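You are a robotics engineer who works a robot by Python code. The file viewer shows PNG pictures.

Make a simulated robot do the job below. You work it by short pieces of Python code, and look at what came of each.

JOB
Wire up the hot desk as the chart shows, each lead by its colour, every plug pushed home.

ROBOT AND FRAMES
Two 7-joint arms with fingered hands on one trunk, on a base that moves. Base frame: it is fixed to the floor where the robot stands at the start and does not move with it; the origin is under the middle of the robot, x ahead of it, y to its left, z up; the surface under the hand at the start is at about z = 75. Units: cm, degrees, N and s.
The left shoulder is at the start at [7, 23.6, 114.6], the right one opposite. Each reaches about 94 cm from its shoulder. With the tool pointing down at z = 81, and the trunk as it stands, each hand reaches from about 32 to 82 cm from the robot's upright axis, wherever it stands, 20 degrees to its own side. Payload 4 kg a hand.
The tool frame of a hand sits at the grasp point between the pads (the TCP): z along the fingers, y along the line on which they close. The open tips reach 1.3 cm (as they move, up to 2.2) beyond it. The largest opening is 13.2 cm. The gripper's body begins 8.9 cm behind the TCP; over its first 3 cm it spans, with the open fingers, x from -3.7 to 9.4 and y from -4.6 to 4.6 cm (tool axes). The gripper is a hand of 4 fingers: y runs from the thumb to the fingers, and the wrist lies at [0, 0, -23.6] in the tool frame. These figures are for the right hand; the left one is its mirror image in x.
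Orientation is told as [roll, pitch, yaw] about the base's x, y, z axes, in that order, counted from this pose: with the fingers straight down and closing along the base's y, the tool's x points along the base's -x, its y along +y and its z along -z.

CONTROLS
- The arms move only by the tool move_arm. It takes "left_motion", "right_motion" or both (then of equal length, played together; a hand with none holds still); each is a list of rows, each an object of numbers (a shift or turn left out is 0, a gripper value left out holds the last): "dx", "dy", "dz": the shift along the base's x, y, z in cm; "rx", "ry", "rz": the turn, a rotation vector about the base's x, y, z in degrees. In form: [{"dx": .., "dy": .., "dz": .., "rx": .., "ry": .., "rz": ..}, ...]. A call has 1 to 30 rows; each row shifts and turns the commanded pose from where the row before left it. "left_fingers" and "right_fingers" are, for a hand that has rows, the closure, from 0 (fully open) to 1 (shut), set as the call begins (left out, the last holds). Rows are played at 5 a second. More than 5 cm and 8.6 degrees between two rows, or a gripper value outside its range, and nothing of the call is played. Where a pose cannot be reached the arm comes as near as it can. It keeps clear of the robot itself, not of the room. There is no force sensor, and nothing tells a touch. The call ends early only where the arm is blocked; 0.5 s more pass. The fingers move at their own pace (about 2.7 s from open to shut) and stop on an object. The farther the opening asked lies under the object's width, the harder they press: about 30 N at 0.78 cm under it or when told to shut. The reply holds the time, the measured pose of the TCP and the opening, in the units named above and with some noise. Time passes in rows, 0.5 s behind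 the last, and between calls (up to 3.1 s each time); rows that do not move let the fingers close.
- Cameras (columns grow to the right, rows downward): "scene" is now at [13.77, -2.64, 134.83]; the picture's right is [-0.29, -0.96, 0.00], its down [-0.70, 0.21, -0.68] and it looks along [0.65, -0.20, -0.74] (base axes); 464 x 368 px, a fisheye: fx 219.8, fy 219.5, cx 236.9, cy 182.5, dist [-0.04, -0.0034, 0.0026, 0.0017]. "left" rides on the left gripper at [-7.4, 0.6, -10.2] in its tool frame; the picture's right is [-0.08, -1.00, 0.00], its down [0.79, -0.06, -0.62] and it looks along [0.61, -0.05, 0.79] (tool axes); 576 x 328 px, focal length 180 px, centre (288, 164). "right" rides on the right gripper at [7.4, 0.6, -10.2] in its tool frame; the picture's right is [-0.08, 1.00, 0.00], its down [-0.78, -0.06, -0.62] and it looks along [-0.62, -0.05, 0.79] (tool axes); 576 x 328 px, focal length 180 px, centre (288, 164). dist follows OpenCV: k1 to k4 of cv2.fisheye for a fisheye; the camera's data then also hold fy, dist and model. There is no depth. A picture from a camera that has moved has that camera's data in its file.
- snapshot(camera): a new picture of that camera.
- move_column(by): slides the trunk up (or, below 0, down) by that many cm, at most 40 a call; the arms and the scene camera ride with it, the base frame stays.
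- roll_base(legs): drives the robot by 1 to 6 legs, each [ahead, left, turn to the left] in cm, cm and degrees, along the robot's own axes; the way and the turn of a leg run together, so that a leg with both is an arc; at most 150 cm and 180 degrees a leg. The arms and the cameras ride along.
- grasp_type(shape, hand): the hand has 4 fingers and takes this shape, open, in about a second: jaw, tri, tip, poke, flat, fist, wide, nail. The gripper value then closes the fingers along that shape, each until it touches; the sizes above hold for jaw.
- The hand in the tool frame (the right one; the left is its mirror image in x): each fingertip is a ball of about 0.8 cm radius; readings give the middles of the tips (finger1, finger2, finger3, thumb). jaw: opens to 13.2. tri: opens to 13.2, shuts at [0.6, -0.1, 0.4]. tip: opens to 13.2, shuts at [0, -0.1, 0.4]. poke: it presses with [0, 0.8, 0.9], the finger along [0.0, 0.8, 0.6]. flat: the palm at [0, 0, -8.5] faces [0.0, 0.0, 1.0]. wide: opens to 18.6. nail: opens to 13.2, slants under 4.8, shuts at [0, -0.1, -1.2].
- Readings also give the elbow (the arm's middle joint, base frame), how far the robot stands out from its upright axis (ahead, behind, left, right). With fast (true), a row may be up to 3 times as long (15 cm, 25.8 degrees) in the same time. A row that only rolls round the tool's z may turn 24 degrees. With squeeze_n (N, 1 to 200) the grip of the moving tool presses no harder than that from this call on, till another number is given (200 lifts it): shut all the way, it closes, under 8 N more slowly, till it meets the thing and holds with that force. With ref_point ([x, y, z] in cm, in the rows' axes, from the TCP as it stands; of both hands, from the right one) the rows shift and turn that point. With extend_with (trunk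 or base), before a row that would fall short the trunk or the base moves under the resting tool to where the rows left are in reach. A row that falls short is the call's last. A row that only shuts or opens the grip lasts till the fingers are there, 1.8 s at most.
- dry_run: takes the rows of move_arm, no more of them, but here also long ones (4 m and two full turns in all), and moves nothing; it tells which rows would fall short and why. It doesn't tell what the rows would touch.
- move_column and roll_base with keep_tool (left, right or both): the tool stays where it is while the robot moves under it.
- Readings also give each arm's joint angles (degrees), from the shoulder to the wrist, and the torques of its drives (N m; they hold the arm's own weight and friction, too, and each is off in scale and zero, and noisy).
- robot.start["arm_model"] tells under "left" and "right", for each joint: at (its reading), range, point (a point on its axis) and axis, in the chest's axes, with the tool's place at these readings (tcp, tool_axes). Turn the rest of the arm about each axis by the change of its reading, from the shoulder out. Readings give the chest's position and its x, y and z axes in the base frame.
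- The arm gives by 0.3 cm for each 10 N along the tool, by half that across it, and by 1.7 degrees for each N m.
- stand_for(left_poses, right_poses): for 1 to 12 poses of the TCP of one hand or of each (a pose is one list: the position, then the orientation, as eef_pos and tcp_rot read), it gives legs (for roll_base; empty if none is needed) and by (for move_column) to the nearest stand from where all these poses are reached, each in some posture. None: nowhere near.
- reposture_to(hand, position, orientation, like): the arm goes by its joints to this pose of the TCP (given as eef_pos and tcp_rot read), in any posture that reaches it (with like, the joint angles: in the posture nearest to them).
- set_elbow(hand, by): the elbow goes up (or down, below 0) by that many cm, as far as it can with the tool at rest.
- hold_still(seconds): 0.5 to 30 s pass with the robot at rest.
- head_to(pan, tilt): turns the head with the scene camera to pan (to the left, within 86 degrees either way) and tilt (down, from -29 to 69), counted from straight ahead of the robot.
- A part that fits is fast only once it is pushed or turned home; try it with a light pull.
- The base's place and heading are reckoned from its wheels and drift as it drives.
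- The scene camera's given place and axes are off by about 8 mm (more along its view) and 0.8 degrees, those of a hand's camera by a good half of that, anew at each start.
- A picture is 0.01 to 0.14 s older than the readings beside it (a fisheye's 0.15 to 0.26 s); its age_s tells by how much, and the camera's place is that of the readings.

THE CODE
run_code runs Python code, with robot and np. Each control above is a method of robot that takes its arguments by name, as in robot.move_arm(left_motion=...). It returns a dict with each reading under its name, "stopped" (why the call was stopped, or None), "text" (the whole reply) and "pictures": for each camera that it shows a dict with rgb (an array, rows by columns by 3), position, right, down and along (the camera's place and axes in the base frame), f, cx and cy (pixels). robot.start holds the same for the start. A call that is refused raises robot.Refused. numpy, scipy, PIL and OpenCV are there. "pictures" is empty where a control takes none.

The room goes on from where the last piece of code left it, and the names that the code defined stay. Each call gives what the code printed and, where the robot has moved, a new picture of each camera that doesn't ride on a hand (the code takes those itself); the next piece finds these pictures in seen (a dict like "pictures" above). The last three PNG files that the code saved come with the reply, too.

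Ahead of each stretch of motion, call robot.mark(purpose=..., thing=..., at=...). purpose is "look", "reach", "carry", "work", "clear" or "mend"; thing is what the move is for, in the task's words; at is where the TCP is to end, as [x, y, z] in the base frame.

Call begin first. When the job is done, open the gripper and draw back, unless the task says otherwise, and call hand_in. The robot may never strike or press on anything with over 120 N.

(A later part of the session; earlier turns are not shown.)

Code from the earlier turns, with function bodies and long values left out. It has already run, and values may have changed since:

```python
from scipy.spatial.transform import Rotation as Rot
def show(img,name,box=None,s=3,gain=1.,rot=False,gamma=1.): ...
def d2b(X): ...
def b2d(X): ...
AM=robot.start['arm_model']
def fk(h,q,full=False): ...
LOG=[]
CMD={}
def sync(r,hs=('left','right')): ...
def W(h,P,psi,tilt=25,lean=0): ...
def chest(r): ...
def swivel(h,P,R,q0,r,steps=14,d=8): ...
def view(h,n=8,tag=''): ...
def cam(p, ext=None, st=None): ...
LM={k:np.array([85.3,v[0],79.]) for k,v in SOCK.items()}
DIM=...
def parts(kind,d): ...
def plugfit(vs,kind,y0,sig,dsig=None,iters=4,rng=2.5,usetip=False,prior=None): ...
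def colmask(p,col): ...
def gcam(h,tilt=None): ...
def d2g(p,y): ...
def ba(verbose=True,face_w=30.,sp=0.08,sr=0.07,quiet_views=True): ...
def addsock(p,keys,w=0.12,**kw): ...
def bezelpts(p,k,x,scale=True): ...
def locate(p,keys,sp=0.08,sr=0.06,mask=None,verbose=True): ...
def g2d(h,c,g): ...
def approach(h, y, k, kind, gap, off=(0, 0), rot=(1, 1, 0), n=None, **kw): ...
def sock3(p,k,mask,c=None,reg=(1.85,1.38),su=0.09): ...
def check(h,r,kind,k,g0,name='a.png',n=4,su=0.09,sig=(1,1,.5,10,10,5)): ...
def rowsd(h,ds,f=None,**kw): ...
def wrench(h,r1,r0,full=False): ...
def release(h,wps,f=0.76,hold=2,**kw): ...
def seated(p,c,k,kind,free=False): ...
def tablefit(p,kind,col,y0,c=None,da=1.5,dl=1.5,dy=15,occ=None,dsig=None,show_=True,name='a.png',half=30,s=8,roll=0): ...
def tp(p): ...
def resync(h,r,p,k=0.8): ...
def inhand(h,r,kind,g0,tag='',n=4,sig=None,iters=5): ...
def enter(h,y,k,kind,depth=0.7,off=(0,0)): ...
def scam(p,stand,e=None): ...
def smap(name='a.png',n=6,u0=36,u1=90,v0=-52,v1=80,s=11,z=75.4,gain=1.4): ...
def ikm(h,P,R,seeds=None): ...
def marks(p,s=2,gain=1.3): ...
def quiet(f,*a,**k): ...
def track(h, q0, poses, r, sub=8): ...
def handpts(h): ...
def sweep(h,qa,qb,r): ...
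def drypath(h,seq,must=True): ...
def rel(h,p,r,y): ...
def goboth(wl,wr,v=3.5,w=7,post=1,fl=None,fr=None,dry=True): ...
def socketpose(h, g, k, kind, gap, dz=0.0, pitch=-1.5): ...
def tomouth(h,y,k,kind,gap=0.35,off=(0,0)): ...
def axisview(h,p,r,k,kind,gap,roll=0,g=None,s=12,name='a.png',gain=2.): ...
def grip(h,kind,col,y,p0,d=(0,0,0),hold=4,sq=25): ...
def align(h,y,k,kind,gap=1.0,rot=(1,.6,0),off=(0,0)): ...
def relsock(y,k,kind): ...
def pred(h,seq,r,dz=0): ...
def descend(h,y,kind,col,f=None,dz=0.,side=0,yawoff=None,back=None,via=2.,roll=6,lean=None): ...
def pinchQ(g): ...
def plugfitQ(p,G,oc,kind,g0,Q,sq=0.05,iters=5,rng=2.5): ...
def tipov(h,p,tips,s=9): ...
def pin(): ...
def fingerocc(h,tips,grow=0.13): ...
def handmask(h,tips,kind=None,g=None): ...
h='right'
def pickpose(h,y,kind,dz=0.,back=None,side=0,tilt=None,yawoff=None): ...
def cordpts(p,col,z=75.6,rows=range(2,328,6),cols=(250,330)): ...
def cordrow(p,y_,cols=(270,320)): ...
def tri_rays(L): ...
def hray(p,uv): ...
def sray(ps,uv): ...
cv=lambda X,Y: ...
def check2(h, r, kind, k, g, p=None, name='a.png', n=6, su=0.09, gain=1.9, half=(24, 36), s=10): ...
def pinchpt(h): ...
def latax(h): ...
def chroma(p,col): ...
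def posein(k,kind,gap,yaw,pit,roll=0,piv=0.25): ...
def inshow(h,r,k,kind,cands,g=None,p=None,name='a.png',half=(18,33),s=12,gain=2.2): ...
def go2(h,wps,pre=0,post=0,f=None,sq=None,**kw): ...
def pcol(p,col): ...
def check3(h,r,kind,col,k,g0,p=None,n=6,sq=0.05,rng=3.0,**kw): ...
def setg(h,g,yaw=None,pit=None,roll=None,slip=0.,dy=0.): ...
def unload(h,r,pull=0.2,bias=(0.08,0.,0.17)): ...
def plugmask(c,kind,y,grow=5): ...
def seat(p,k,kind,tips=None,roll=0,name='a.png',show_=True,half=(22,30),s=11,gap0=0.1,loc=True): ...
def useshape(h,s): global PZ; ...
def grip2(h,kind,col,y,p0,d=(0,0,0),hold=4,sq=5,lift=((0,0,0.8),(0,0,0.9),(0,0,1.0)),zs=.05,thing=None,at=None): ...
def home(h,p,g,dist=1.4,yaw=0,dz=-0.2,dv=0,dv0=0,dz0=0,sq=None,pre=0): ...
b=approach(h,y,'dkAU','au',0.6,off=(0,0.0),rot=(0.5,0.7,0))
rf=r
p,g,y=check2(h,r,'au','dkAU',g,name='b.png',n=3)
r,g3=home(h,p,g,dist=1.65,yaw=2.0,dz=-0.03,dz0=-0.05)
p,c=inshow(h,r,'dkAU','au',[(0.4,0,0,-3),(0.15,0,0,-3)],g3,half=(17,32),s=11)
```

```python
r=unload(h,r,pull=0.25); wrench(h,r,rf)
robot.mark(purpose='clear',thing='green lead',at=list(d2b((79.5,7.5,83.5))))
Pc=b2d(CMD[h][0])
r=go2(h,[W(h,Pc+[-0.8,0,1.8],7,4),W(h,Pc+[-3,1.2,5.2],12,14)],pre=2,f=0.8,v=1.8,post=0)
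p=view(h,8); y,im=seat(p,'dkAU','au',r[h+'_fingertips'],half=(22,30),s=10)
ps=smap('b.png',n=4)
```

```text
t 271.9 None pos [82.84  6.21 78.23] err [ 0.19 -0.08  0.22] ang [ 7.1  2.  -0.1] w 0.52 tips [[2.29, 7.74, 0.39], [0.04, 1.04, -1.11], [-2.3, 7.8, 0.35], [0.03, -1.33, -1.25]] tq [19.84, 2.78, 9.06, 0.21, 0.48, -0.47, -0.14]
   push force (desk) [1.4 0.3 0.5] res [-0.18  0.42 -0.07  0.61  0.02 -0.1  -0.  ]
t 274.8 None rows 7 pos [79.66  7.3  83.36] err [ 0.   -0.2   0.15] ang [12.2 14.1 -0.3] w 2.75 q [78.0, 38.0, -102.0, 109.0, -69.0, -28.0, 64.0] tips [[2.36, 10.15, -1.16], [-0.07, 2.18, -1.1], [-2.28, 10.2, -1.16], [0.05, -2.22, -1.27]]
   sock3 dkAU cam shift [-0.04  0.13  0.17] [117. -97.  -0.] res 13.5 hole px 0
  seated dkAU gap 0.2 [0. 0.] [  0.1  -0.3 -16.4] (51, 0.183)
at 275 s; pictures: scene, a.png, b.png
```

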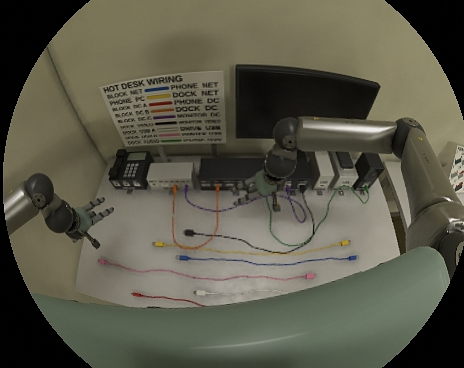

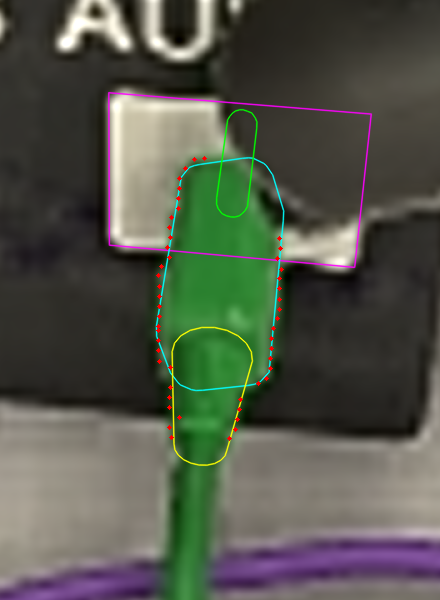

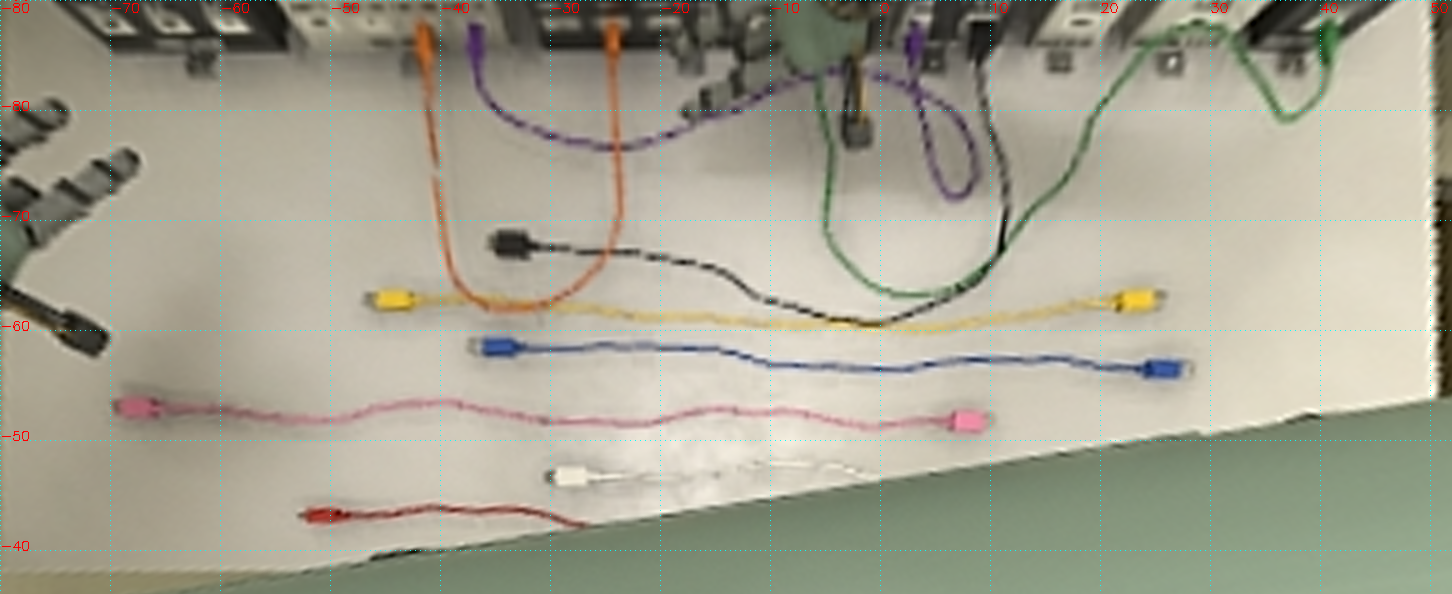

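```python
TILT=28.
seq=[W(h,(73,20,86),52,24),W(h,(67.7,32.2,81.5),91,TILT)]
drypath(h,seq+[W(h,(67.7,32.2,76),91,TILT)]); pred(h,seq+[W(h,(67.7,32.2,76),91,TILT),W(h,(73,31,82),45,28),W(h,(77,24,84),10,28),W(h,(83,19.4,80),4,27)],r)
robot.mark(purpose='reach',thing='black lead',at=list(d2b((67.7,32.3,76.3))))
r=robot.grasp_type(shape='tip',hand='right'); LOG.append(r); useshape(h,'tip')
r=go2(h,seq,f=0.75,v=3,w=7,post=1)
p=view(h,8); tp(p); oc_=fingerocc(h,r[h+'_fingertips'])
y=tablefit(p,'vid','black',[67.8,34.7,0,88,0,0],da=1.5,dl=1.5,dy=15,occ=oc_)
```

```text
every row is in reach
   [73. 20. 86.] [  78.   32. -103.  118.  -57.  -33.   33.] err 0.0 margin 26.0 elbow [ 71. -18. 121.]
   [68. 32. 82.] [  74.   17. -107.  102.  -42.  -18.   -8.] err 0.0 margin 40.0 elbow [ 71.  -9. 118.]
   [68. 32. 76.] [  69.   16. -110.   95.  -36.  -18.  -15.] err 0.0 margin 37.0 elbow [ 70.  -8. 115.]
   [73. 31. 82.] [ 67.  14. -98. 102. -57. -44.  37.] err 0.0 margin 27.0 elbow [ 70.  -7. 115.]
   [77. 24. 84.] [ 70.  11. -96. 100. -82. -49.  87.] err 0.0 margin 2.0 elbow [ 71.  -6. 116.]
   [83. 19. 80.] [ 68.  18. -97.  92. -68. -47.  73.] err 0.0 margin 16.0 elbow [ 71. -10. 116.]
t 278.8 None rows 14 pos [67.6  32.26 81.5 ] err [-0.1   0.06  0.  ] ang [91.1 28.2 -0.4] w 3.37 q [72.0, 18.0, -106.0, 102.0, -43.0, -19.0, -9.0] tips [[2.31, 10.13, -1.01], [0.0, 2.48, 0.49], [-2.28, 10.2, -1.16], [0.02, -2.73, 0.44]]
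   tool [67.6  32.24 81.45] [91.1 28.1 -0.2] cmd [67.7 32.2 81.5]
   on table [67.58 34.44 75.58 87.24  0.    0.  ] (97, 0.166)
at 279 s; pictures: scene, a.png
```

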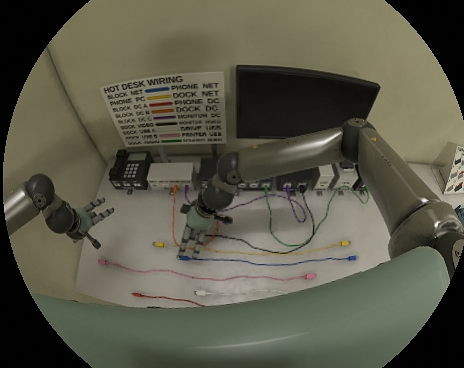

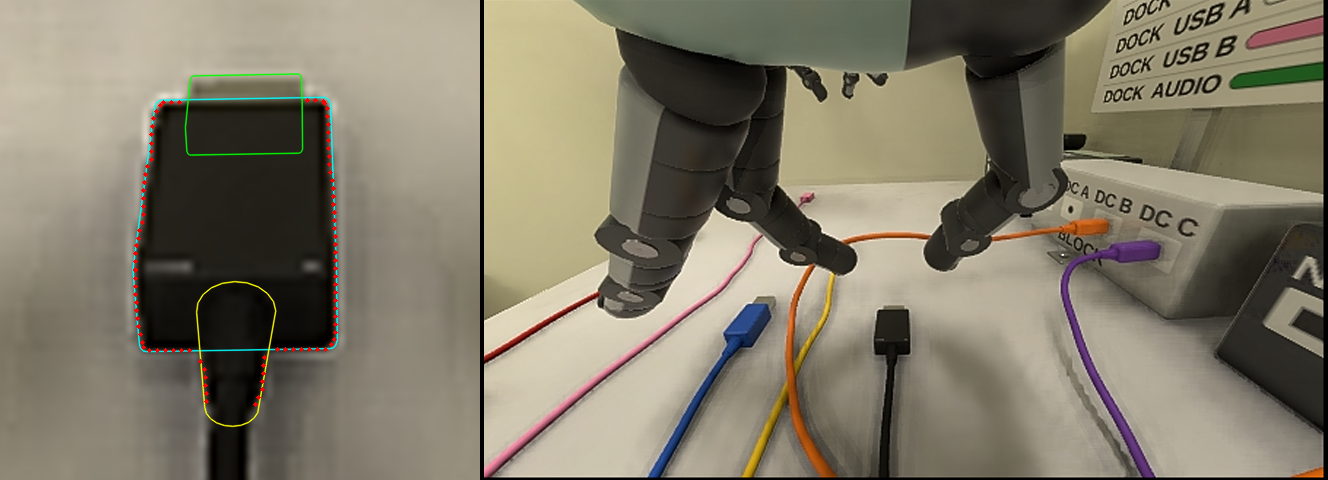

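```python
rf=r
r,p,y2=descend(h,y,'vid','black',back=2.25,yawoff=4,via=2.0,roll=0,dz=0.03); wrench(h,r,rf)
```

```text
t 280.2 None rows 6 pos [67.32 31.94 76.53] err [-0.06 -0.04  0.5 ] ang [91.4 28.2 -0.4] w 3.42 q [68.0, 17.0, -109.0, 97.0, -36.0, -19.0, -15.0] tips [[2.31, 10.13, -1.01], [0.0, 2.48, 0.49], [-2.28, 10.2, -1.16], [0.03, -2.58, 0.26]]
   tool [67.23 32.06 76.5 ] [91.4 28.1 -0.5] cmd [67.38 31.98 76.03]
   plug [67.42 34.84 75.51 87.55  0.    0.  ] (99, 0.087)
   tips rel. plug [[-5.97, 10.01, 0.7], [-2.72, 2.56, 0.53], [-2.01, 10.37, 2.99], [-2.51, -2.49, 0.76]]
   push force (desk) [-1.3  1.1 -7.8] res [ 0.24 -0.47 -0.12  0.03 -0.03 -0.03  0.07]
at 280 s; pictures: scene, a.png
```

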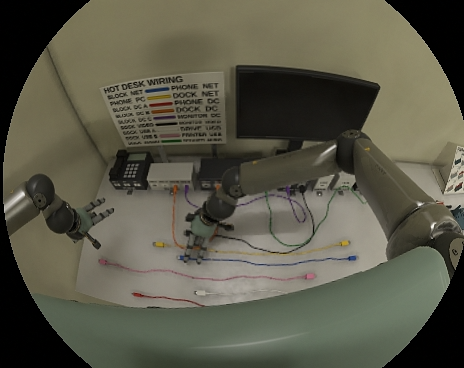

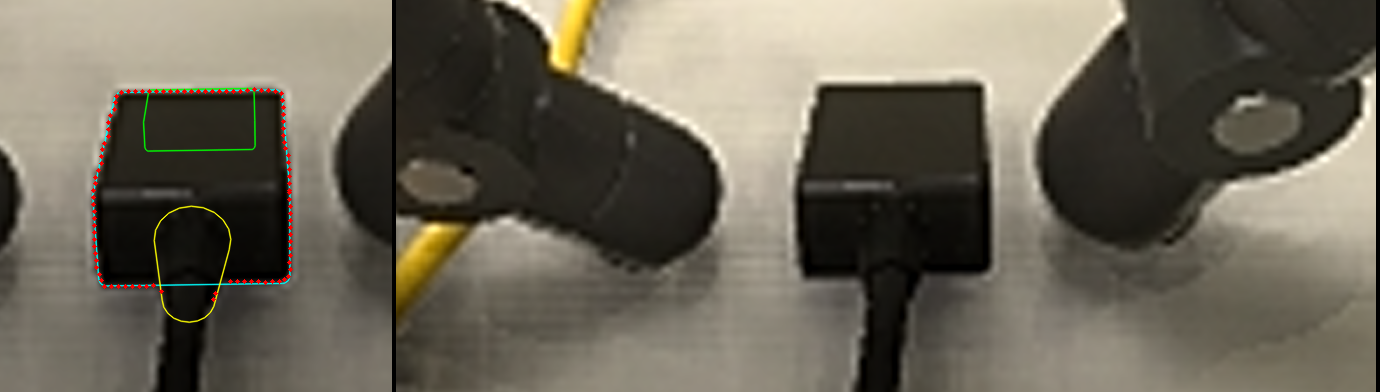

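```python
r=rowsd(h,[(0,0.42,0.1)]); p=view(h,3)
y2,d,E,q=plugfit([(p,cam(p),fingerocc(h,r[h+'_fingertips']))],'vid',y2,[1,1,0.05,10,0,0],None,iters=6,rng=3.5); rel(h,p,r,y2)
r,p,g=grip2(h,'vid','black',y2,p,d=(0,0,-0.1),thing='black lead',at=(83,19.4,80))
```

```text
t 280.8 None pos [67.39 32.24 76.42] err [ 0.02 -0.15  0.29] ang [91.4 28.1 -0.4] w 3.43 tips [[2.31, 10.13, -1.01], [-0.01, 2.38, 0.46], [-2.28, 10.2, -1.16], [0.03, -2.58, 0.26]] tq [14.26, 0.01, 6.68, 0.77, 0.58, 0.07, -0.05]
   tips rel. plug [[-5.6, 9.98, 0.67], [-2.31, 2.45, 0.51], [-1.63, 10.35, 2.96], [-2.08, -2.51, 0.69]]
t 282.3 None pos [67.68 32.35 76.5 ] err [ 0.31 -0.04  0.47] ang [91.3 28.3 -0.6] w 1.66 tips [[2.3, 9.67, -0.72], [-0.03, 1.41, 0.57], [-2.29, 9.52, -0.74], [0.0, -2.04, 0.39]] tq [12.92, 0.66, 4.33, 1.29, -0.51, 0.44, 0.01]
t 283.7 None pos [67.29 32.39 78.86] err [-0.08 -0.01  0.13] ang [91.3 28.  -0.2] w 1.58 tips [[2.38, 8.82, -0.2], [-0.01, 1.59, 0.5], [-2.36, 9.42, -0.47], [-0.03, -1.85, 0.41]] tq [17.34, 1.08, 8.91, 1.61, 0.96, 0.1, -0.16]
   grip [ 2.15 -0.2  -0.92 -4.16 -1.04  0.86] (51, 0.062) Q [-1.93  0.01  0.51]
at 284 s; pictures: scene, a.png
```

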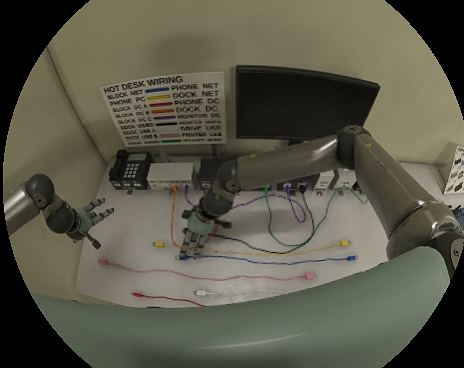

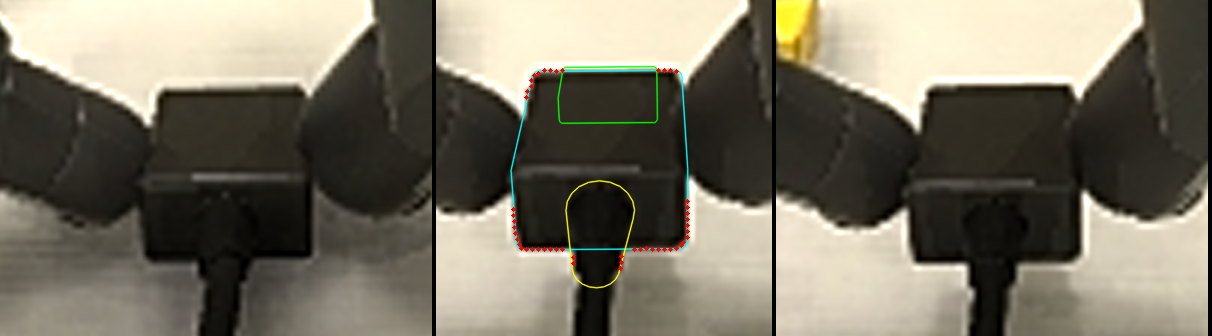

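```python
r=rowsd(h,[(0.2,0,0.6),(0.3,0,0.6),(0.5,0,0.6)],f=1.0,squeeze_n=14)
p,g,E=inhand(h,r,'vid',g)
assert r[h+'_grip_width']>1.3
P,psi,t=socketpose(h,g,'dkVID','vid',3.0,dz=0.1,pitch=-0.7); print(P,psi,t)
seq=[W(h,(72.5,30.5,82.5),52,28),W(h,(76.5,25,83.8),18,28),W(h,(78,20.5,82.3),6,28),W(h,P,psi,t)]
drypath(h,seq)
r=go2(h,seq,v=2.6,w=7,post=1)
p,g,y=check3(h,r,'vid','black','dkVID',g,half=(30,36),s=9,gain=2.2); show(p['rgb'],'b.png',s=2,gain=1.5)
```

```text
t 284.8 None pos [68.51 32.49 80.7 ] err [0.13 0.1  0.17] ang [91.3 28.  -0.2] w 1.58 tips [[2.23, 7.94, 0.34], [0.04, 1.39, 0.5], [-2.27, 7.9, 0.29], [-0.03, -1.85, 0.41]] tq [17.84, 1.0, 9.24, 1.53, 0.96, 0.03, -0.06]
   in hand [ 2.18 -0.23 -0.89 -4.07 -2.4  -0.11] slip [ 0.02 -0.01] bias -0.15 46 0.07
[79.21281312 19.51866971 80.16038843] 4.0671855529756415 27.3
every row is in reach
t 288.2 None rows 16 pos [79.54 19.38 80.19] err [ 0.33 -0.13  0.03] ang [ 4.  27.5 -0.2] w 1.47 q [75.0, 14.0, -108.0, 99.0, -69.0, -46.0, 88.0] tips [[2.33, 7.8, 0.37], [0.06, 1.51, 0.61], [-2.33, 7.81, 0.42], [-0.03, -1.85, 0.41]]
   in hand [ 2.16 -0.23 -0.88 -3.31 -2.43  0.62] slip [-0.   -0.01] bias -0.08 50 0.13
   sock3 dkVID cam shift [-0.02  0.1  -0.05] [ 87. -67. -74.] res 7.6 hole px 82
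   gap 3.67 tip [-2.77  0.04  0.24] rear(v,z) [0.01 0.13] ypr [ 0.5 -2.   0.3]
at 288 s; pictures: scene, a.png, b.png
```

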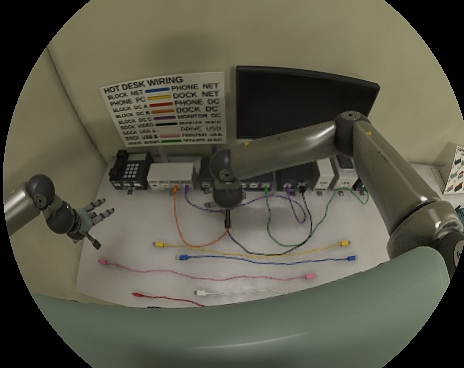

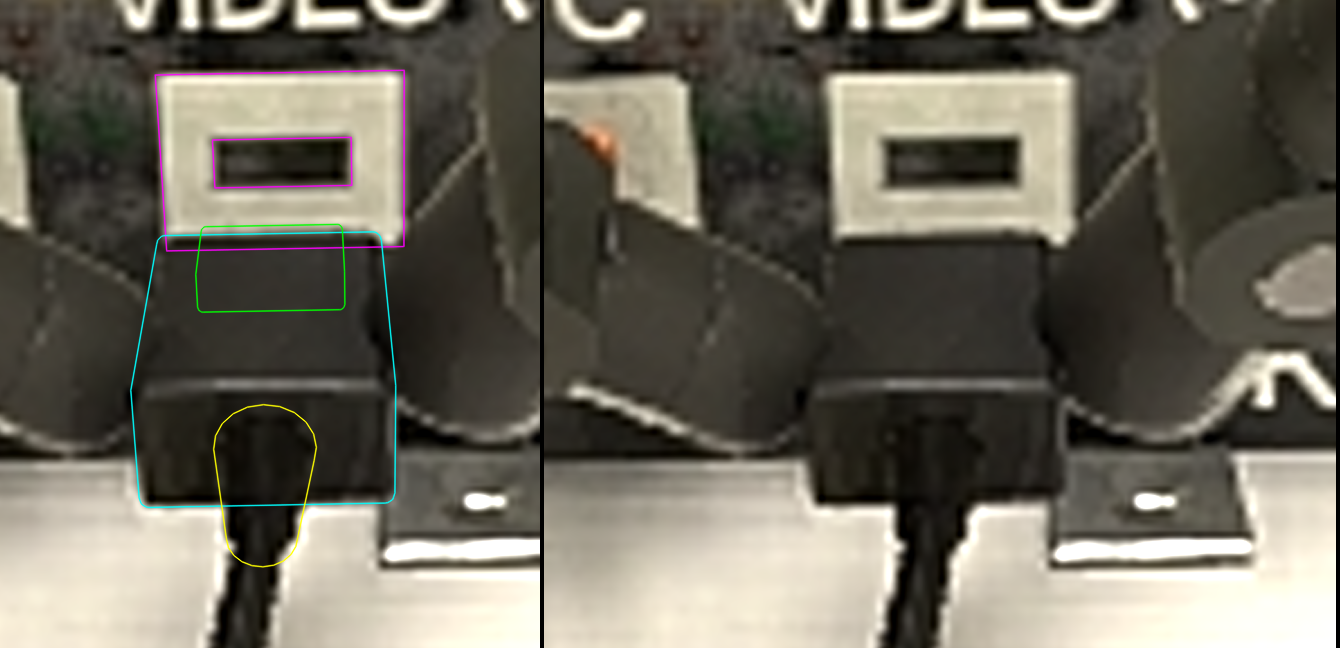

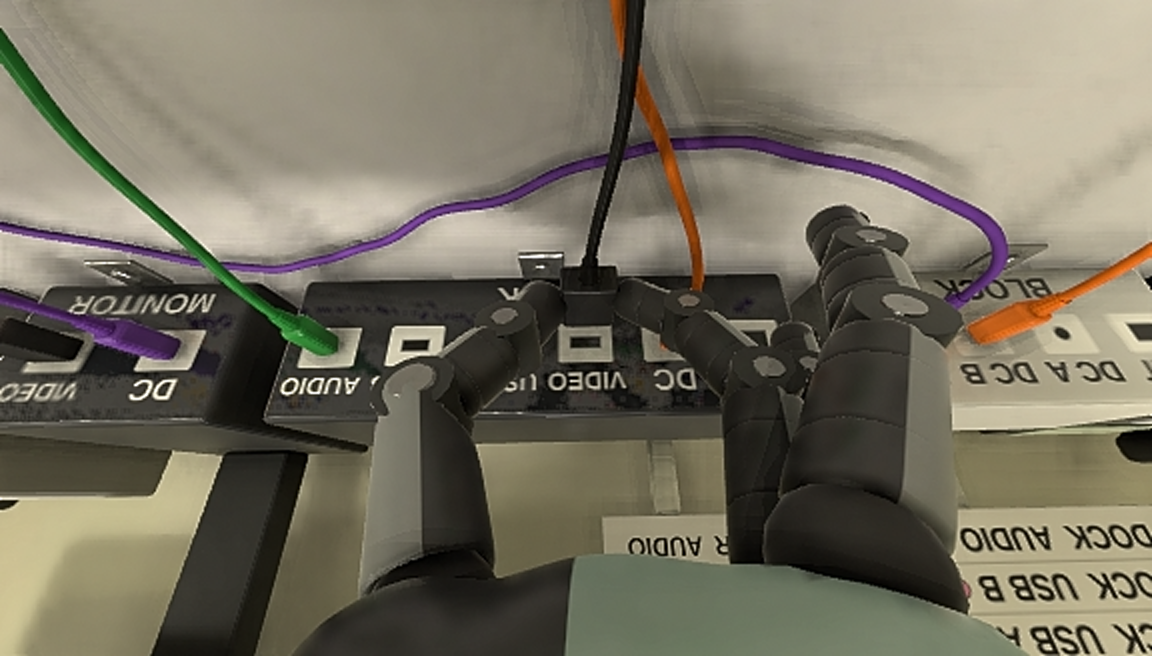

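```python
robot.mark(purpose='work',thing='black lead',at=list(d2b((83,19.4,80.1))))
b=approach(h,y,'dkVID','vid',0.75,off=(0,0.0),rot=(0.8,0.7,0.7)); r=go2(h,[b],n=3,post=1)
p,g,y=check2(h,r,'vid','dkVID',g,half=(30,32),s=9,gain=2.4)
```

```text
t 289.1 None rows 4 pos [81.33 19.61 80.19] err [0.08 0.1  0.19] ang [ 3.5 25.9 -0.4] w 1.47 q [75.0, 15.0, -107.0, 95.0, -67.0, -42.0, 83.0] tips [[2.33, 7.8, 0.37], [0.03, 1.41, 0.52], [-2.33, 7.81, 0.42], [-0.03, -1.85, 0.41]]
   sock3 dkVID cam shift [ 0.04  0.11 -0.07] [ 64. -50. -58.] res 6.8 hole px 33
   gap 1.78 tip [-0.88  0.09  0.02] rear(v,z) [0.08 0.  ] ypr [ 0.1 -0.3  0.1]
at 289 s; pictures: scene, a.png
```

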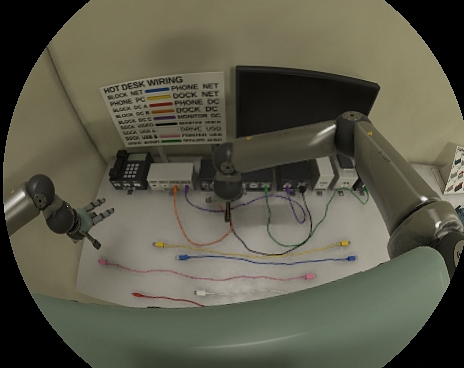

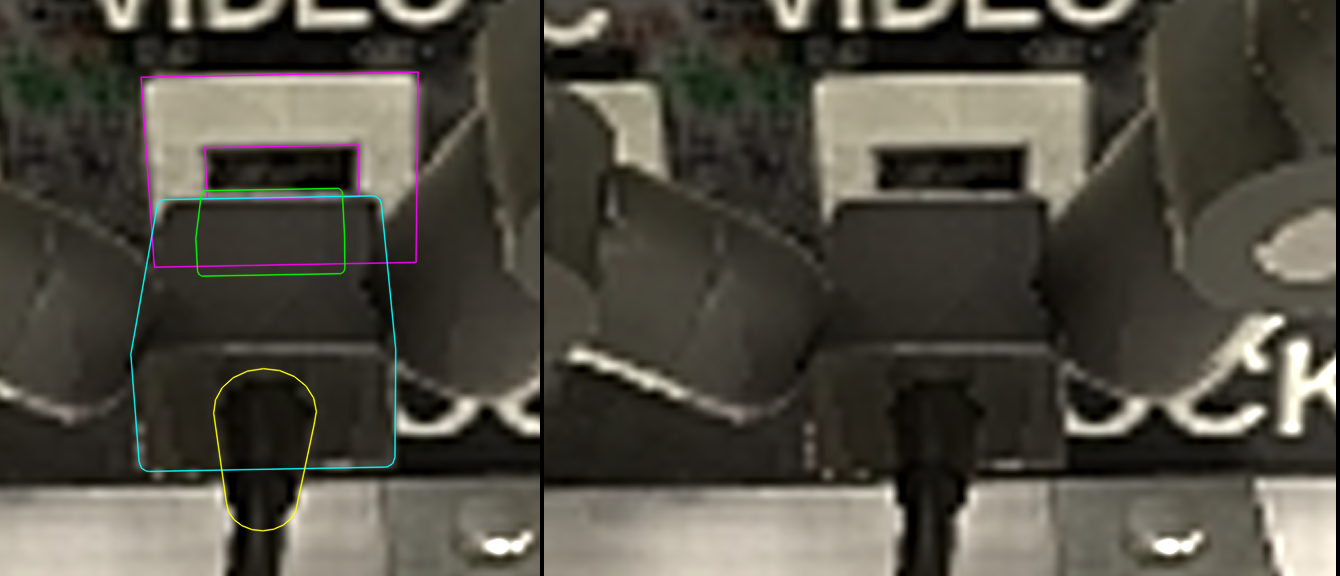

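```python
rf=r
r=enter(h,y,'dkVID','vid',depth=0.55,off=(0,0.0)); wrench(h,r,rf)
p,g,y=check2(h,r,'vid','dkVID',g,half=(30,32),s=9,gain=2.4)
```

```text
t 290.8 None pos [82.5  19.56 80.24] err [-0.18  0.14  0.26] ang [ 3.5 25.7 -0.5] w 1.52 tips [[2.33, 7.8, 0.37], [-0.07, 1.37, 0.5], [-2.33, 7.81, 0.42], [-0.03, -1.85, 0.41]] tq [20.33, 2.7, 8.59, -1.15, 0.38, -1.38, -0.11]
   push force (desk) [ 4.2  0.7 -1.1] res [ 0.55  0.94 -0.1   0.08  0.06  0.09 -0.  ]
   sock3 dkVID cam shift [ 0.03  0.12 -0.01] [ 31. -26.  -0.] res 7.6 hole px 0
   gap 0.65 tip [ 0.25 -0.03  0.06] rear(v,z) [-0.04  0.05] ypr [ 0.2 -0.2  0.2]
at 291 s; pictures: scene, a.png
```

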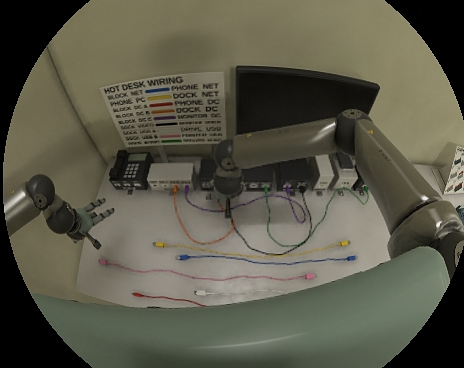

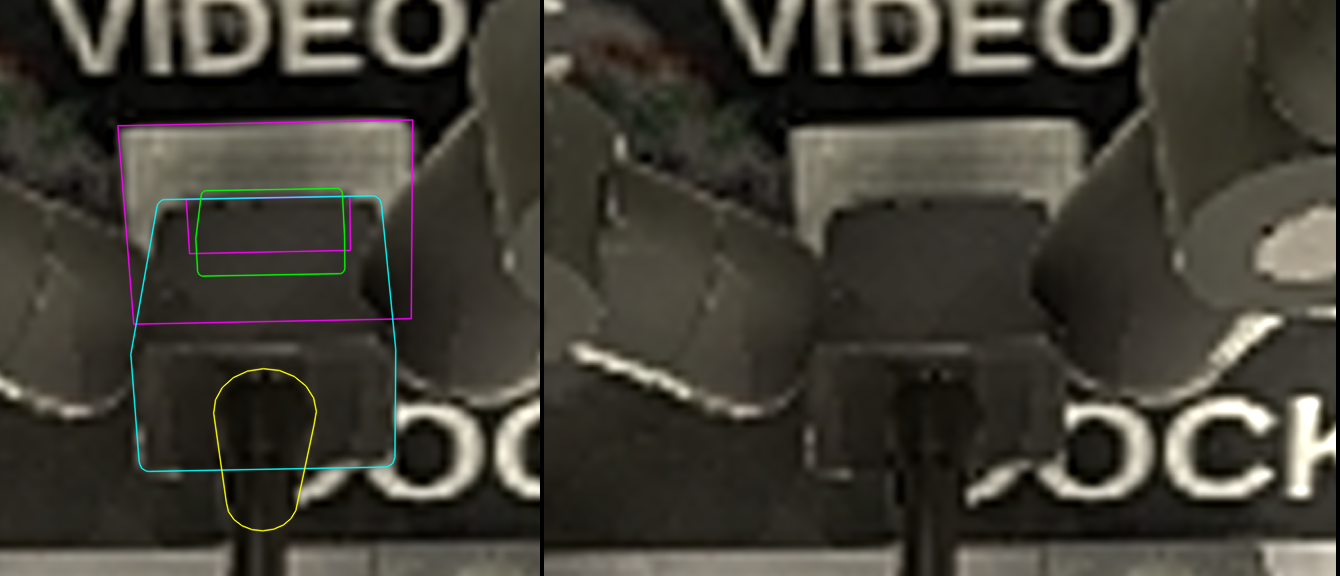

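```python
r,g3=home(h,p,g,dist=1.45,yaw=3.5,dz=-0.14,dv=0.05,sq=24,pre=1); wrench(h,r,rf)
p,c=inshow(h,r,'dkVID','vid',[(0.45,0,0,0),(0.12,0,0,0)],g3,half=(21,28),s=10,gain=2.8)
```

```text
t 292.3 None pos [83.4  19.43 80.09] err [-0.73 -0.03  0.25] ang [ 7.1 25.5 -0.5] w 1.58 tips [[2.33, 7.8, 0.37], [-0.07, 1.37, 0.5], [-2.34, 7.82, 0.28], [-0.02, -1.84, 0.31]]
   push force (desk) [17.2  4.3 -4.3] res [ 0.4   0.12 -0.45  0.04  0.02  0.03 -0.15]
   sock3 dkVID cam shift [ 0.01 -0.    0.16] [ 21. -18.   0.] res 4.0 hole px 0
   tips rel. socket [[-4.85, 7.53, -0.54], [-1.85, 1.43, 0.42], [-0.71, 8.08, 1.55], [-1.58, -1.77, 0.59]]
at 292 s; pictures: scene, a.png
```

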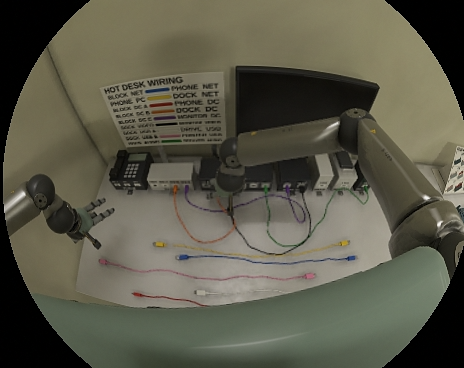

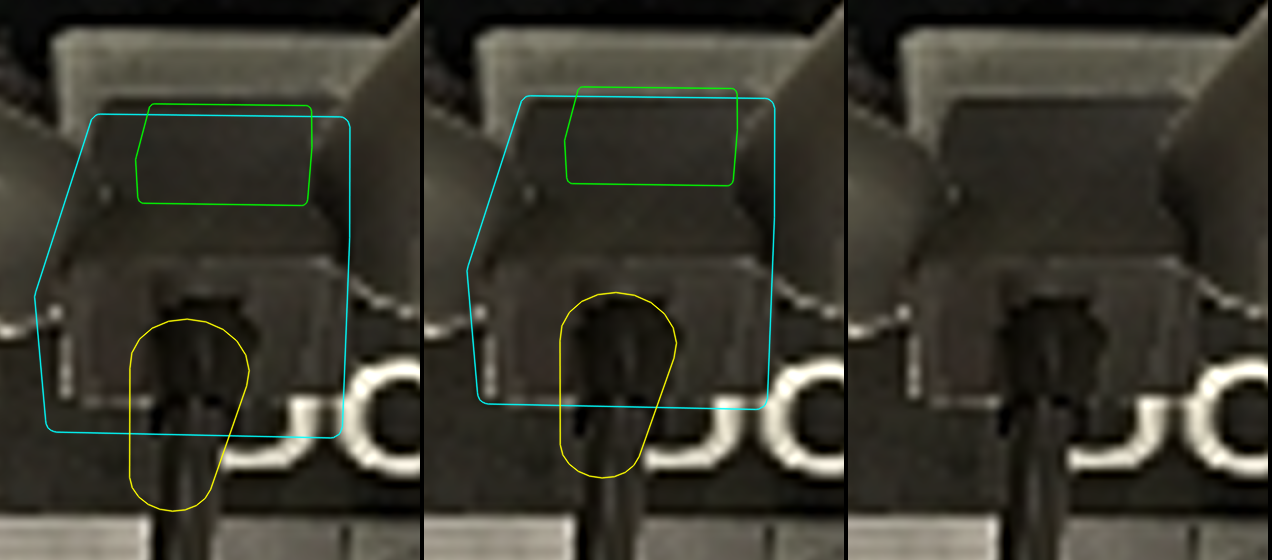

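```python
r=unload(h,r,pull=0.2); wrench(h,r,rf)
robot.mark(purpose='clear',thing='black lead',at=list(d2b((80.5,19,84))))
Pc=b2d(CMD[h][0])
r=go2(h,[W(h,Pc+[-0.8,0,1.7],6,26),W(h,Pc+[-2.6,-0.3,4.0],3,26)],pre=2,f=0.77,v=1.6,post=0)
p=view(h,8); y,im=seat(p,'dkVID','vid',r[h+'_fingertips'],half=(24,28),s=10)
ps=smap('b.png',n=6)
```

```text
t 293.2 None pos [83.14 19.34 80.03] err [ 0.02 -0.09  0.11] ang [ 6.9 26.  -0.4] w 1.58 tips [[2.33, 7.8, 0.37], [-0.07, 1.37, 0.5], [-2.34, 7.82, 0.28], [-0.02, -1.84, 0.31]] tq [19.41, 1.98, 8.22, 0.37, 0.28, -0.61, -0.17]
   push force (desk) [0.1 0.4 0.3] res [ 0.93  1.25 -0.33  0.06  0.09  0.14 -0.06]
t 295.9 None rows 7 pos [80.51 19.18 83.91] err [-0.01  0.05 -0.01] ang [ 3.2 25.9 -0.2] w 3.12 q [80.0, 15.0, -107.0, 101.0, -73.0, -39.0, 91.0] tips [[2.33, 9.77, -0.8], [0.06, 2.38, 0.53], [-2.28, 10.2, -1.21], [-0.01, -2.54, 0.31]]
   sock3 dkVID cam shift [ 0.01  0.03 -0.07] [ 60. -44.   0.] res 9.3 hole px 0
  seated dkVID gap 0.09 [-0. -0.] [ 0.8 -0.3 -1.7] (63, 0.162)
at 296 s; pictures: scene, a.png, b.png
```

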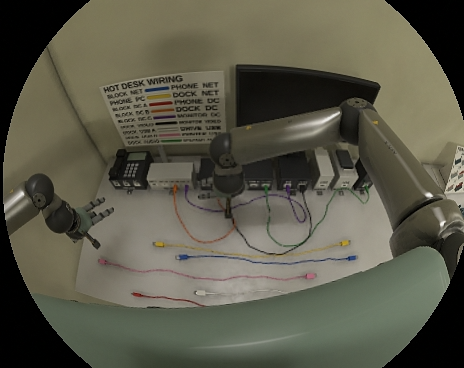

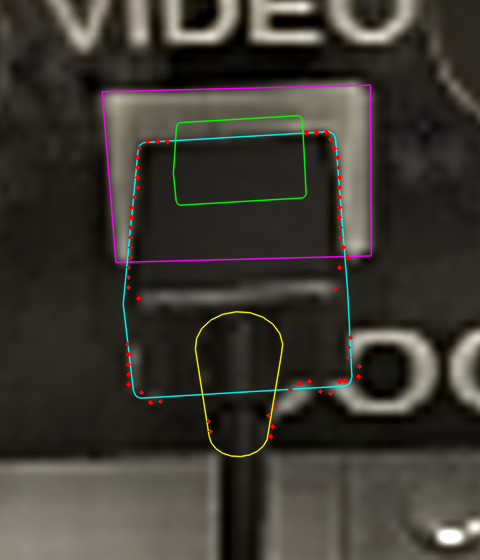

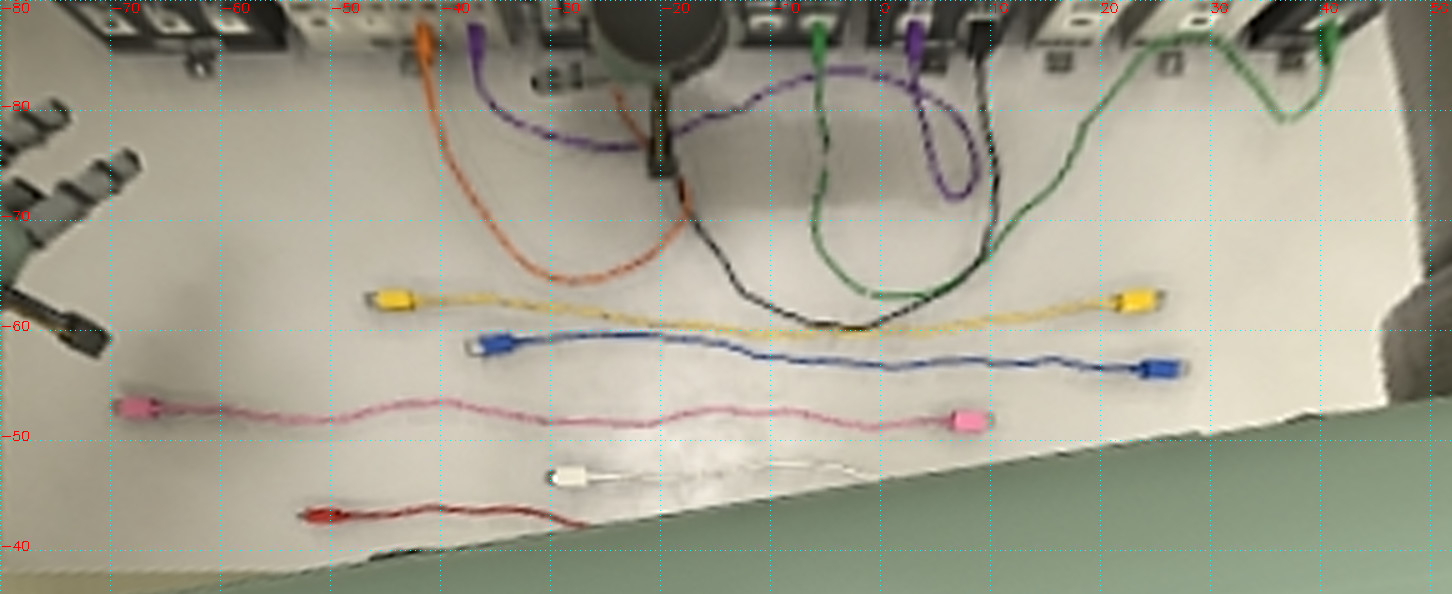

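```python
r0=r; print(r0['chest position'], r0['left_joint angles'])
def bestm(h,pose,dz,seeds):
    c,A=chest(r0); c=c+[0,0,dz]; rr=dict(r0); rr['chest position']=list(np.array(r0['chest position'])+[0,0,dz]); best=(-99,None)
    for s in seeds:
        try: o=swivel(h,pose[0],pose[1],s,rr,steps=10,d=8)
        except Exception as e: continue
        for k,q_,m,el in o:
            p_,R_=fk(h,np.array(q_,float))
            if np.linalg.norm(c+A@p_-pose[0])<2.5 and m>best[0]: best=(m,q_)
    return best
PR={'yR':((62.6,-22.3,76.3),-84),'yR_up':((62.6,-22.3,81.5),-84),'dkNET':((83,28.3,80),5),'dkNETpre':((78,28.3,80),3),'pR':((51.7,-7,76.3),-87),'wR':((48,-40,76.3),-87),'wL':((46.7,27,76.3),93),'dkA':((83,15,80),5),'printer':((83,-26.3,80),5)}
PLf={'yL':((62.7,43.5,76.3),87),'bL':((58.7,34,76.3),90),'pL':((53,66.5,76.3),87),'rL':((43,49.5,76.3),87),'wL':((46.7,27,76.3),87),'phNET':((83,66.8,80),-5),'blA':((83,44.5,80),-5),'dkB':((83,10.6,80),-5),'bR':((58,15,76.3),-93),'rR':((50,25,76.3),-80)}
for hh,PS,seeds in [('right',PR,[[70,50,-105,110,-50,-20,0]]),('left',PLf,[[70,50,-105,110,-50,-20,0]])]:
    for k,(P_,psi) in PS.items():
        out=[]
        for dz in (0,7,13):
            sd=[list(s) for s in seeds]; sd[0][6]=(60-psi*0.9) if hh=='right' else (60+psi*0.9)
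            out.append(bestm(hh,W(hh,P_,psi,28),dz,sd))
        print(hh,k,[o[0] for o in out],out[1][1])
```

```text
[31.16, 2.45, 128.51] [86.6, 80.2, -103.2, 134.6, -83.2, -36.8, 101.6]
right yR [6, 14, 22] [67.0, 50.0, -128.0, 106.0, -67.0, -43.0, 158.0]
right yR_up [1, 8, 15] [73.0, 54.0, -128.0, 115.0, -75.0, -41.0, 164.0]
right dkNET [28, 30, 28] [47.0, 7.0, -79.0, 72.0, -47.0, -63.0, 35.0]
right dkNETpre [27, 31, 30] [38.0, 8.0, -73.0, 80.0, -43.0, -74.0, 30.0]
right pR [-99, -99, -99] None
right wR [22, 34, 45] [29.0, 86.0, -107.0, 110.0, -22.0, -50.0, 107.0]
right wL [24, 35, 46] [23.0, 27.0, -90.0, 109.0, -28.0, -49.0, -52.0]
right dkA [26, 47, 48] [29.0, 26.0, -59.0, 92.0, -36.0, -68.0, 8.0]
right printer [41, 51, 61] [6.0, 72.0, -41.0, 93.0, -26.0, -21.0, -2.0]
left yL [-3, 5, 12] [69.0, 15.0, -125.0, 92.0, -79.0, -31.0, 167.0]
left bL [-99, -99, -2] None
left pL [17, 27, 44] [59.0, 61.0, -115.0, 104.0, -57.0, -50.0, 123.0]
left rL [-99, -99, 2] None
left wL [-99, -99, -99] None
left phNET [48, 54, 57] [54.0, 56.0, -86.0, 71.0, -30.0, -7.0, -7.0]
left blA [43, 52, 59] [57.0, 44.0, -94.0, 89.0, -32.0, -33.0, 13.0]
left dkB [23, 23, 21] [47.0, -0.0, -83.0, 68.0, -41.0, -57.0, 19.0]
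left bR [33, 44, 47] [49.0, 26.0, -102.0, 100.0, -39.0, -23.0, -47.0]
left rR [17, 29, 40] [-1.0, 44.0, -52.0, 115.0, -46.0, -38.0, -71.0]
at 296 s; pictures: none, as the robot has not moved
```

```python
print(AM['left']['range'])
def ikmax(h,pose,dz,n=6,rs=np.random.RandomState(0)):
    c,A=chest(r0); c=c+[0,0,dz]; Pc=A.T@(pose[0]-c); Rc=A.T@pose[1]; rg=np.array(AM[h]['range'],float); best=(-99,None,None)
    for s in range(n):
        q=np.array([60,45,-100,105,-50,-30,0.])+rs.randn(7)*[15,20,15,10,15,15,0]; q[6]=[-120,0,120][s%3]
        for it in range(60):
            p_,Rt,pts,axs=fk(h,q,True); e=np.r_[Pc-p_,20*Rot.from_matrix(Rc@Rt.T).as_rotvec()]; J=np.r_[np.cross(axs,p_-pts).T,20*axs.T]
            Ji=J.T@np.linalg.inv(J@J.T+0.1*np.eye(6)); dq=np.degrees(Ji@e)
            gq=np.exp(-(q-rg[:,0])/8)-np.exp(-(rg[:,1]-q)/8); gq=gq/max(abs(gq).max(),1e-9)*(4 if it<45 else 0)
            dq+=(np.eye(7)-Ji@J)@gq; q=q+dq*min(1,17/abs(dq).max())
        m=np.min(np.minimum(q-rg[:,0],rg[:,1]-q))
        if np.linalg.norm(e)<0.3 and m>best[0]: best=(round(m),q.round().tolist(),b2d(c+A@pts[3]).round().tolist())
    return best
for hh,k,P_,psi in [('left','yL',(62.7,43.5,76.3),87),('left','bL',(58.7,34,76.3),90),('left','rL',(43,49.5,76.3),87),('right','pR',(51.7,-7,76.3),-87),('left','pR',(51.7,-7,76.3),-93)]:
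    for tl in (28,15,3):
        out=[ikmax(hh,W(hh,P_,psi,tl),dz,n=3) for dz in (0,8,15)]
        print(hh,k,tl,[o[0] for o in out],out[2][1:])
```

```text
[[-66.0, 170.0], [-23.0, 147.0], [-147.0, 147.0], [2.0, 144.0], [-84.0, 84.0], [-115.0, 115.0], [-172.0, 172.0]]
left yL 28 [2, 6, 27] ([12.0, 23.0, -50.0, 81.0, -42.0, -88.0, 77.0], [38.0, 52.0, 112.0])
left yL 15 [10, 17, 23] ([55.0, 28.0, -111.0, 83.0, -61.0, -38.0, 136.0], [54.0, 57.0, 124.0])
left yL 3 [22, 27, 33] ([51.0, 37.0, -104.0, 87.0, -51.0, -30.0, 122.0], [50.0, 62.0, 125.0])
left bL 28 [8, 1, 2] ([50.0, 3.0, -115.0, 70.0, -82.0, -41.0, 165.0], [57.0, 43.0, 120.0])
left bL 15 [0, 3, 14] ([51.0, 17.0, -110.0, 83.0, -70.0, -42.0, 153.0], [55.0, 51.0, 121.0])
left bL 3 [5, 19, 27] ([47.0, 29.0, -103.0, 90.0, -57.0, -39.0, 137.0], [52.0, 57.0, 121.0])
left rL 28 [11, 4, 33] ([6.0, 46.0, -71.0, 103.0, -49.0, -82.0, 108.0], [31.0, 63.0, 117.0])
left rL 15 [3, 22, 37] ([21.0, 55.0, -90.0, 107.0, -40.0, -62.0, 109.0], [35.0, 67.0, 123.0])
left rL 3 [9, 22, 36] ([-3.0, 60.0, -59.0, 108.0, -35.0, -48.0, 88.0], [27.0, 68.0, 124.0])
right pR 28 [5, 8, 22] ([-11.0, 32.0, -46.0, 100.0, -36.0, -93.0, 92.0], [37.0, -24.0, 113.0])
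right pR 15 [11, 0, 35] ([-26.0, 32.0, -36.0, 108.0, 10.0, -80.0, 41.0], [30.0, -25.0, 115.0])
right pR 3 [7, 23, 36] ([20.0, 55.0, -87.0, 108.0, -39.0, -51.0, 124.0], [50.0, -32.0, 123.0])
left pR 28 [18, 20, 17] ([18.0, -6.0, -83.0, 64.0, -32.0, -39.0, -77.0], [43.0, 35.0, 111.0])
left pR 15 [5, 9, 8] ([24.0, -15.0, -89.0, 56.0, -41.0, -48.0, -63.0], [46.0, 30.0, 114.0])
left pR 3 [-7, -2, -5] ([26.0, -28.0, -94.0, 39.0, -49.0, -51.0, -55.0], [47.0, 23.0, 117.0])
at 296 s; pictures: none, as the robot has not moved
```

```python
robot.mark(purpose='reach',thing='yellow lead',at=list(d2b((62.6,-22.3,76.4))))
r=robot.move_column(by=14); LOG.append(r); sync(r); print(r['stopped'],r['chest position'],b2d(r['right_eef_pos']),b2d(r['left_eef_pos']),r['trunk travel left (down, up)'])
TILT=28.; h='right'
seq=[W(h,(72,-2,91),-35,27),W(h,(62.6,-22,81.5),-84,TILT)]
drypath(h,seq+[W(h,(62.6,-22.2,76),-84,TILT)],must=False); pred(h,seq+[W(h,(62.6,-22.2,76),-84,TILT),W(h,(68,-20,85),-20,28),W(h,(69,0,86),35,28),W(h,(72,22,85),25,28),W(h,(78,28.3,80),3,28),W(h,(83,28.3,80),6,28)],r)
```

```text
None [31.23, 2.42, 142.8] [80.55896818 19.12604269 97.91      ] [ 60.00239657  64.07334921 105.8       ] [-90.6, 3.4]
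every row is in reach
   [72. -2. 91.] [  72.   31. -117.  114.  -83.  -50.  137.] err 0.0 margin 1.0 elbow [ 70. -18. 132.]
   [ 63. -22.  82.] [  59.   51. -120.  102.  -67.  -45.  154.] err 0.0 margin 17.0 elbow [ 62. -29. 129.]
   [ 63. -22.  76.] [  54.   46. -121.   92.  -57.  -44.  147.] err 0.0 margin 25.0 elbow [ 62. -26. 126.]
   [ 68. -20.  85.] [  72.   68. -145.  116.    2.  -53.   43.] err 0.0 margin 2.0 elbow [ 56. -36. 136.]
   [69.  0. 86.] [  76.   50. -147.  117.    7.  -41.    4.] err 0.0 margin 0.0 elbow [ 64. -29. 135.]
   [72. 22. 85.] [  62.   18. -114.   98.  -37.  -54.   46.] err 0.0 margin 33.0 elbow [ 69. -10. 126.]
   [78. 28. 80.] [  52.    1. -102.   65.  -43.  -54.   54.] err 0.0 margin 24.0 elbow [ 65.  -0. 121.]
   [83. 28. 80.] [  55.   -0. -104.   57.  -39.  -45.   47.] err 0.0 margin 23.0 elbow [ 65.   1. 122.]
at 298 s; pictures: scene
```

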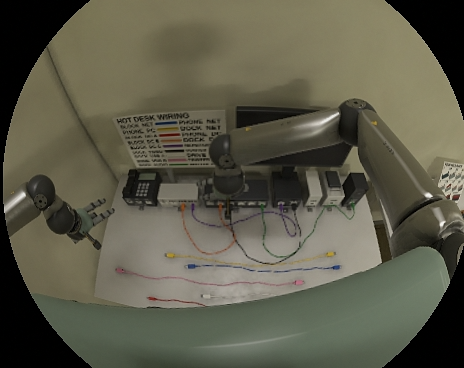

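```python
seq=[W(h,(72,0,88),-25,25),W(h,(62.6,-22,81.5),-84,TILT)]
drypath(h,seq)
r=go2(h,seq,f=0.775,v=4,w=7.5,post=1)
p=view(h,8); tp(p); oc_=fingerocc(h,r[h+'_fingertips'])
y=tablefit(p,'net','yellow',[62.7,-24.6,0,-87,0,0],da=1.5,dl=1.5,dy=15,occ=oc_,dsig=[.3,.3,.2,.08,0,0,0,.2,.1,.05])
```

```text
every row is in reach
t 301.8 None rows 17 pos [ 62.46 -22.12  81.37] err [-0.14 -0.12 -0.13] ang [-84.3  28.2   0. ] w 3.07 q [57.0, 51.0, -117.0, 102.0, -69.0, -47.0, 154.0] tips [[2.33, 10.07, -1.1], [0.02, 2.32, 0.56], [-2.28, 10.2, -1.21], [-0.01, -2.54, 0.31]]
   tool [ 62.33 -22.1   81.35] [-84.5  28.1   0. ] cmd [ 62.6 -22.   81.5]
   on table [ 62.33 -23.82  75.68 -88.4    0.     0.  ] (89, 0.213) [2.93 1.39 1.43 0.07 1.3  1.17 0.8  1.09 0.36 0.21]
at 302 s; pictures: scene, a.png
```

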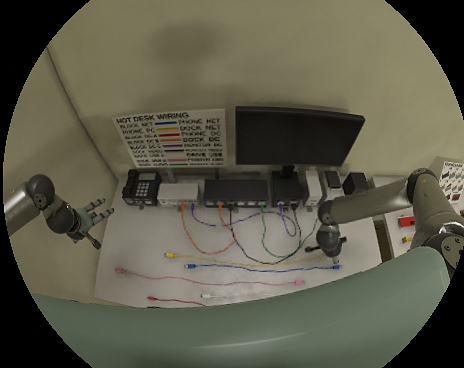

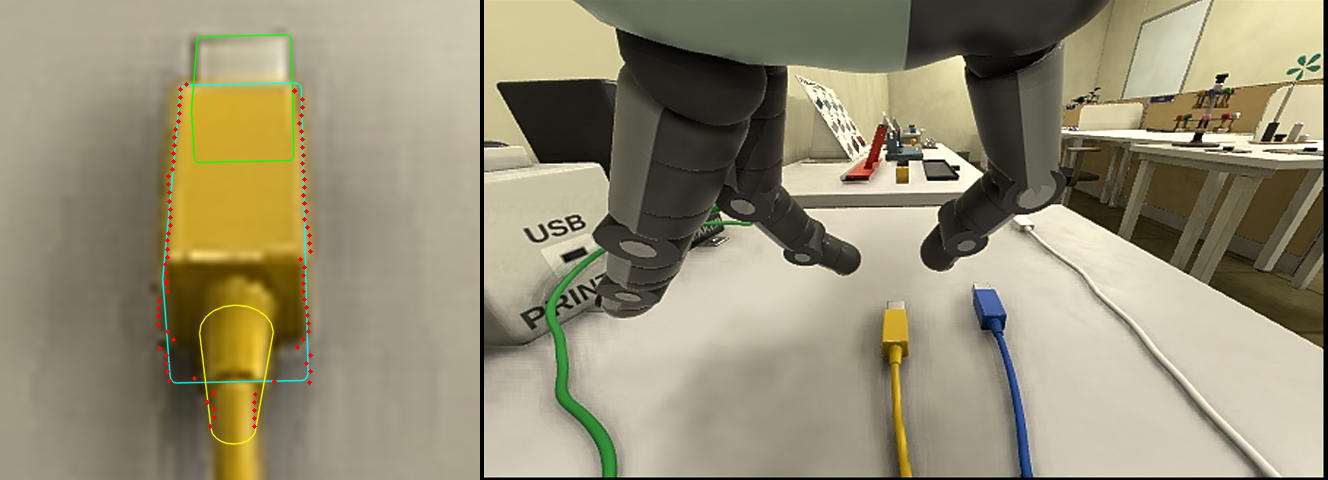

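```python
DIM['net']=[2.7,1.42,1.22,0.08,1.2,1.17,0.8,1.15,0.40,0.25]
y=tablefit(p,'net','yellow',[62.33,-23.95,0,-88.4,0,0],da=0,occ=oc_,dsig=[.3,.3,.1,.05,0,0,0,.2,.1,.05],half=24,s=10)
```

```text
on table [ 62.35 -24.07  75.59 -88.26   0.     0.  ] (85, 0.149) [2.76 1.42 1.22 0.08 1.2  1.17 0.8  1.12 0.39 0.24]
at 302 s; pictures: a.png
```

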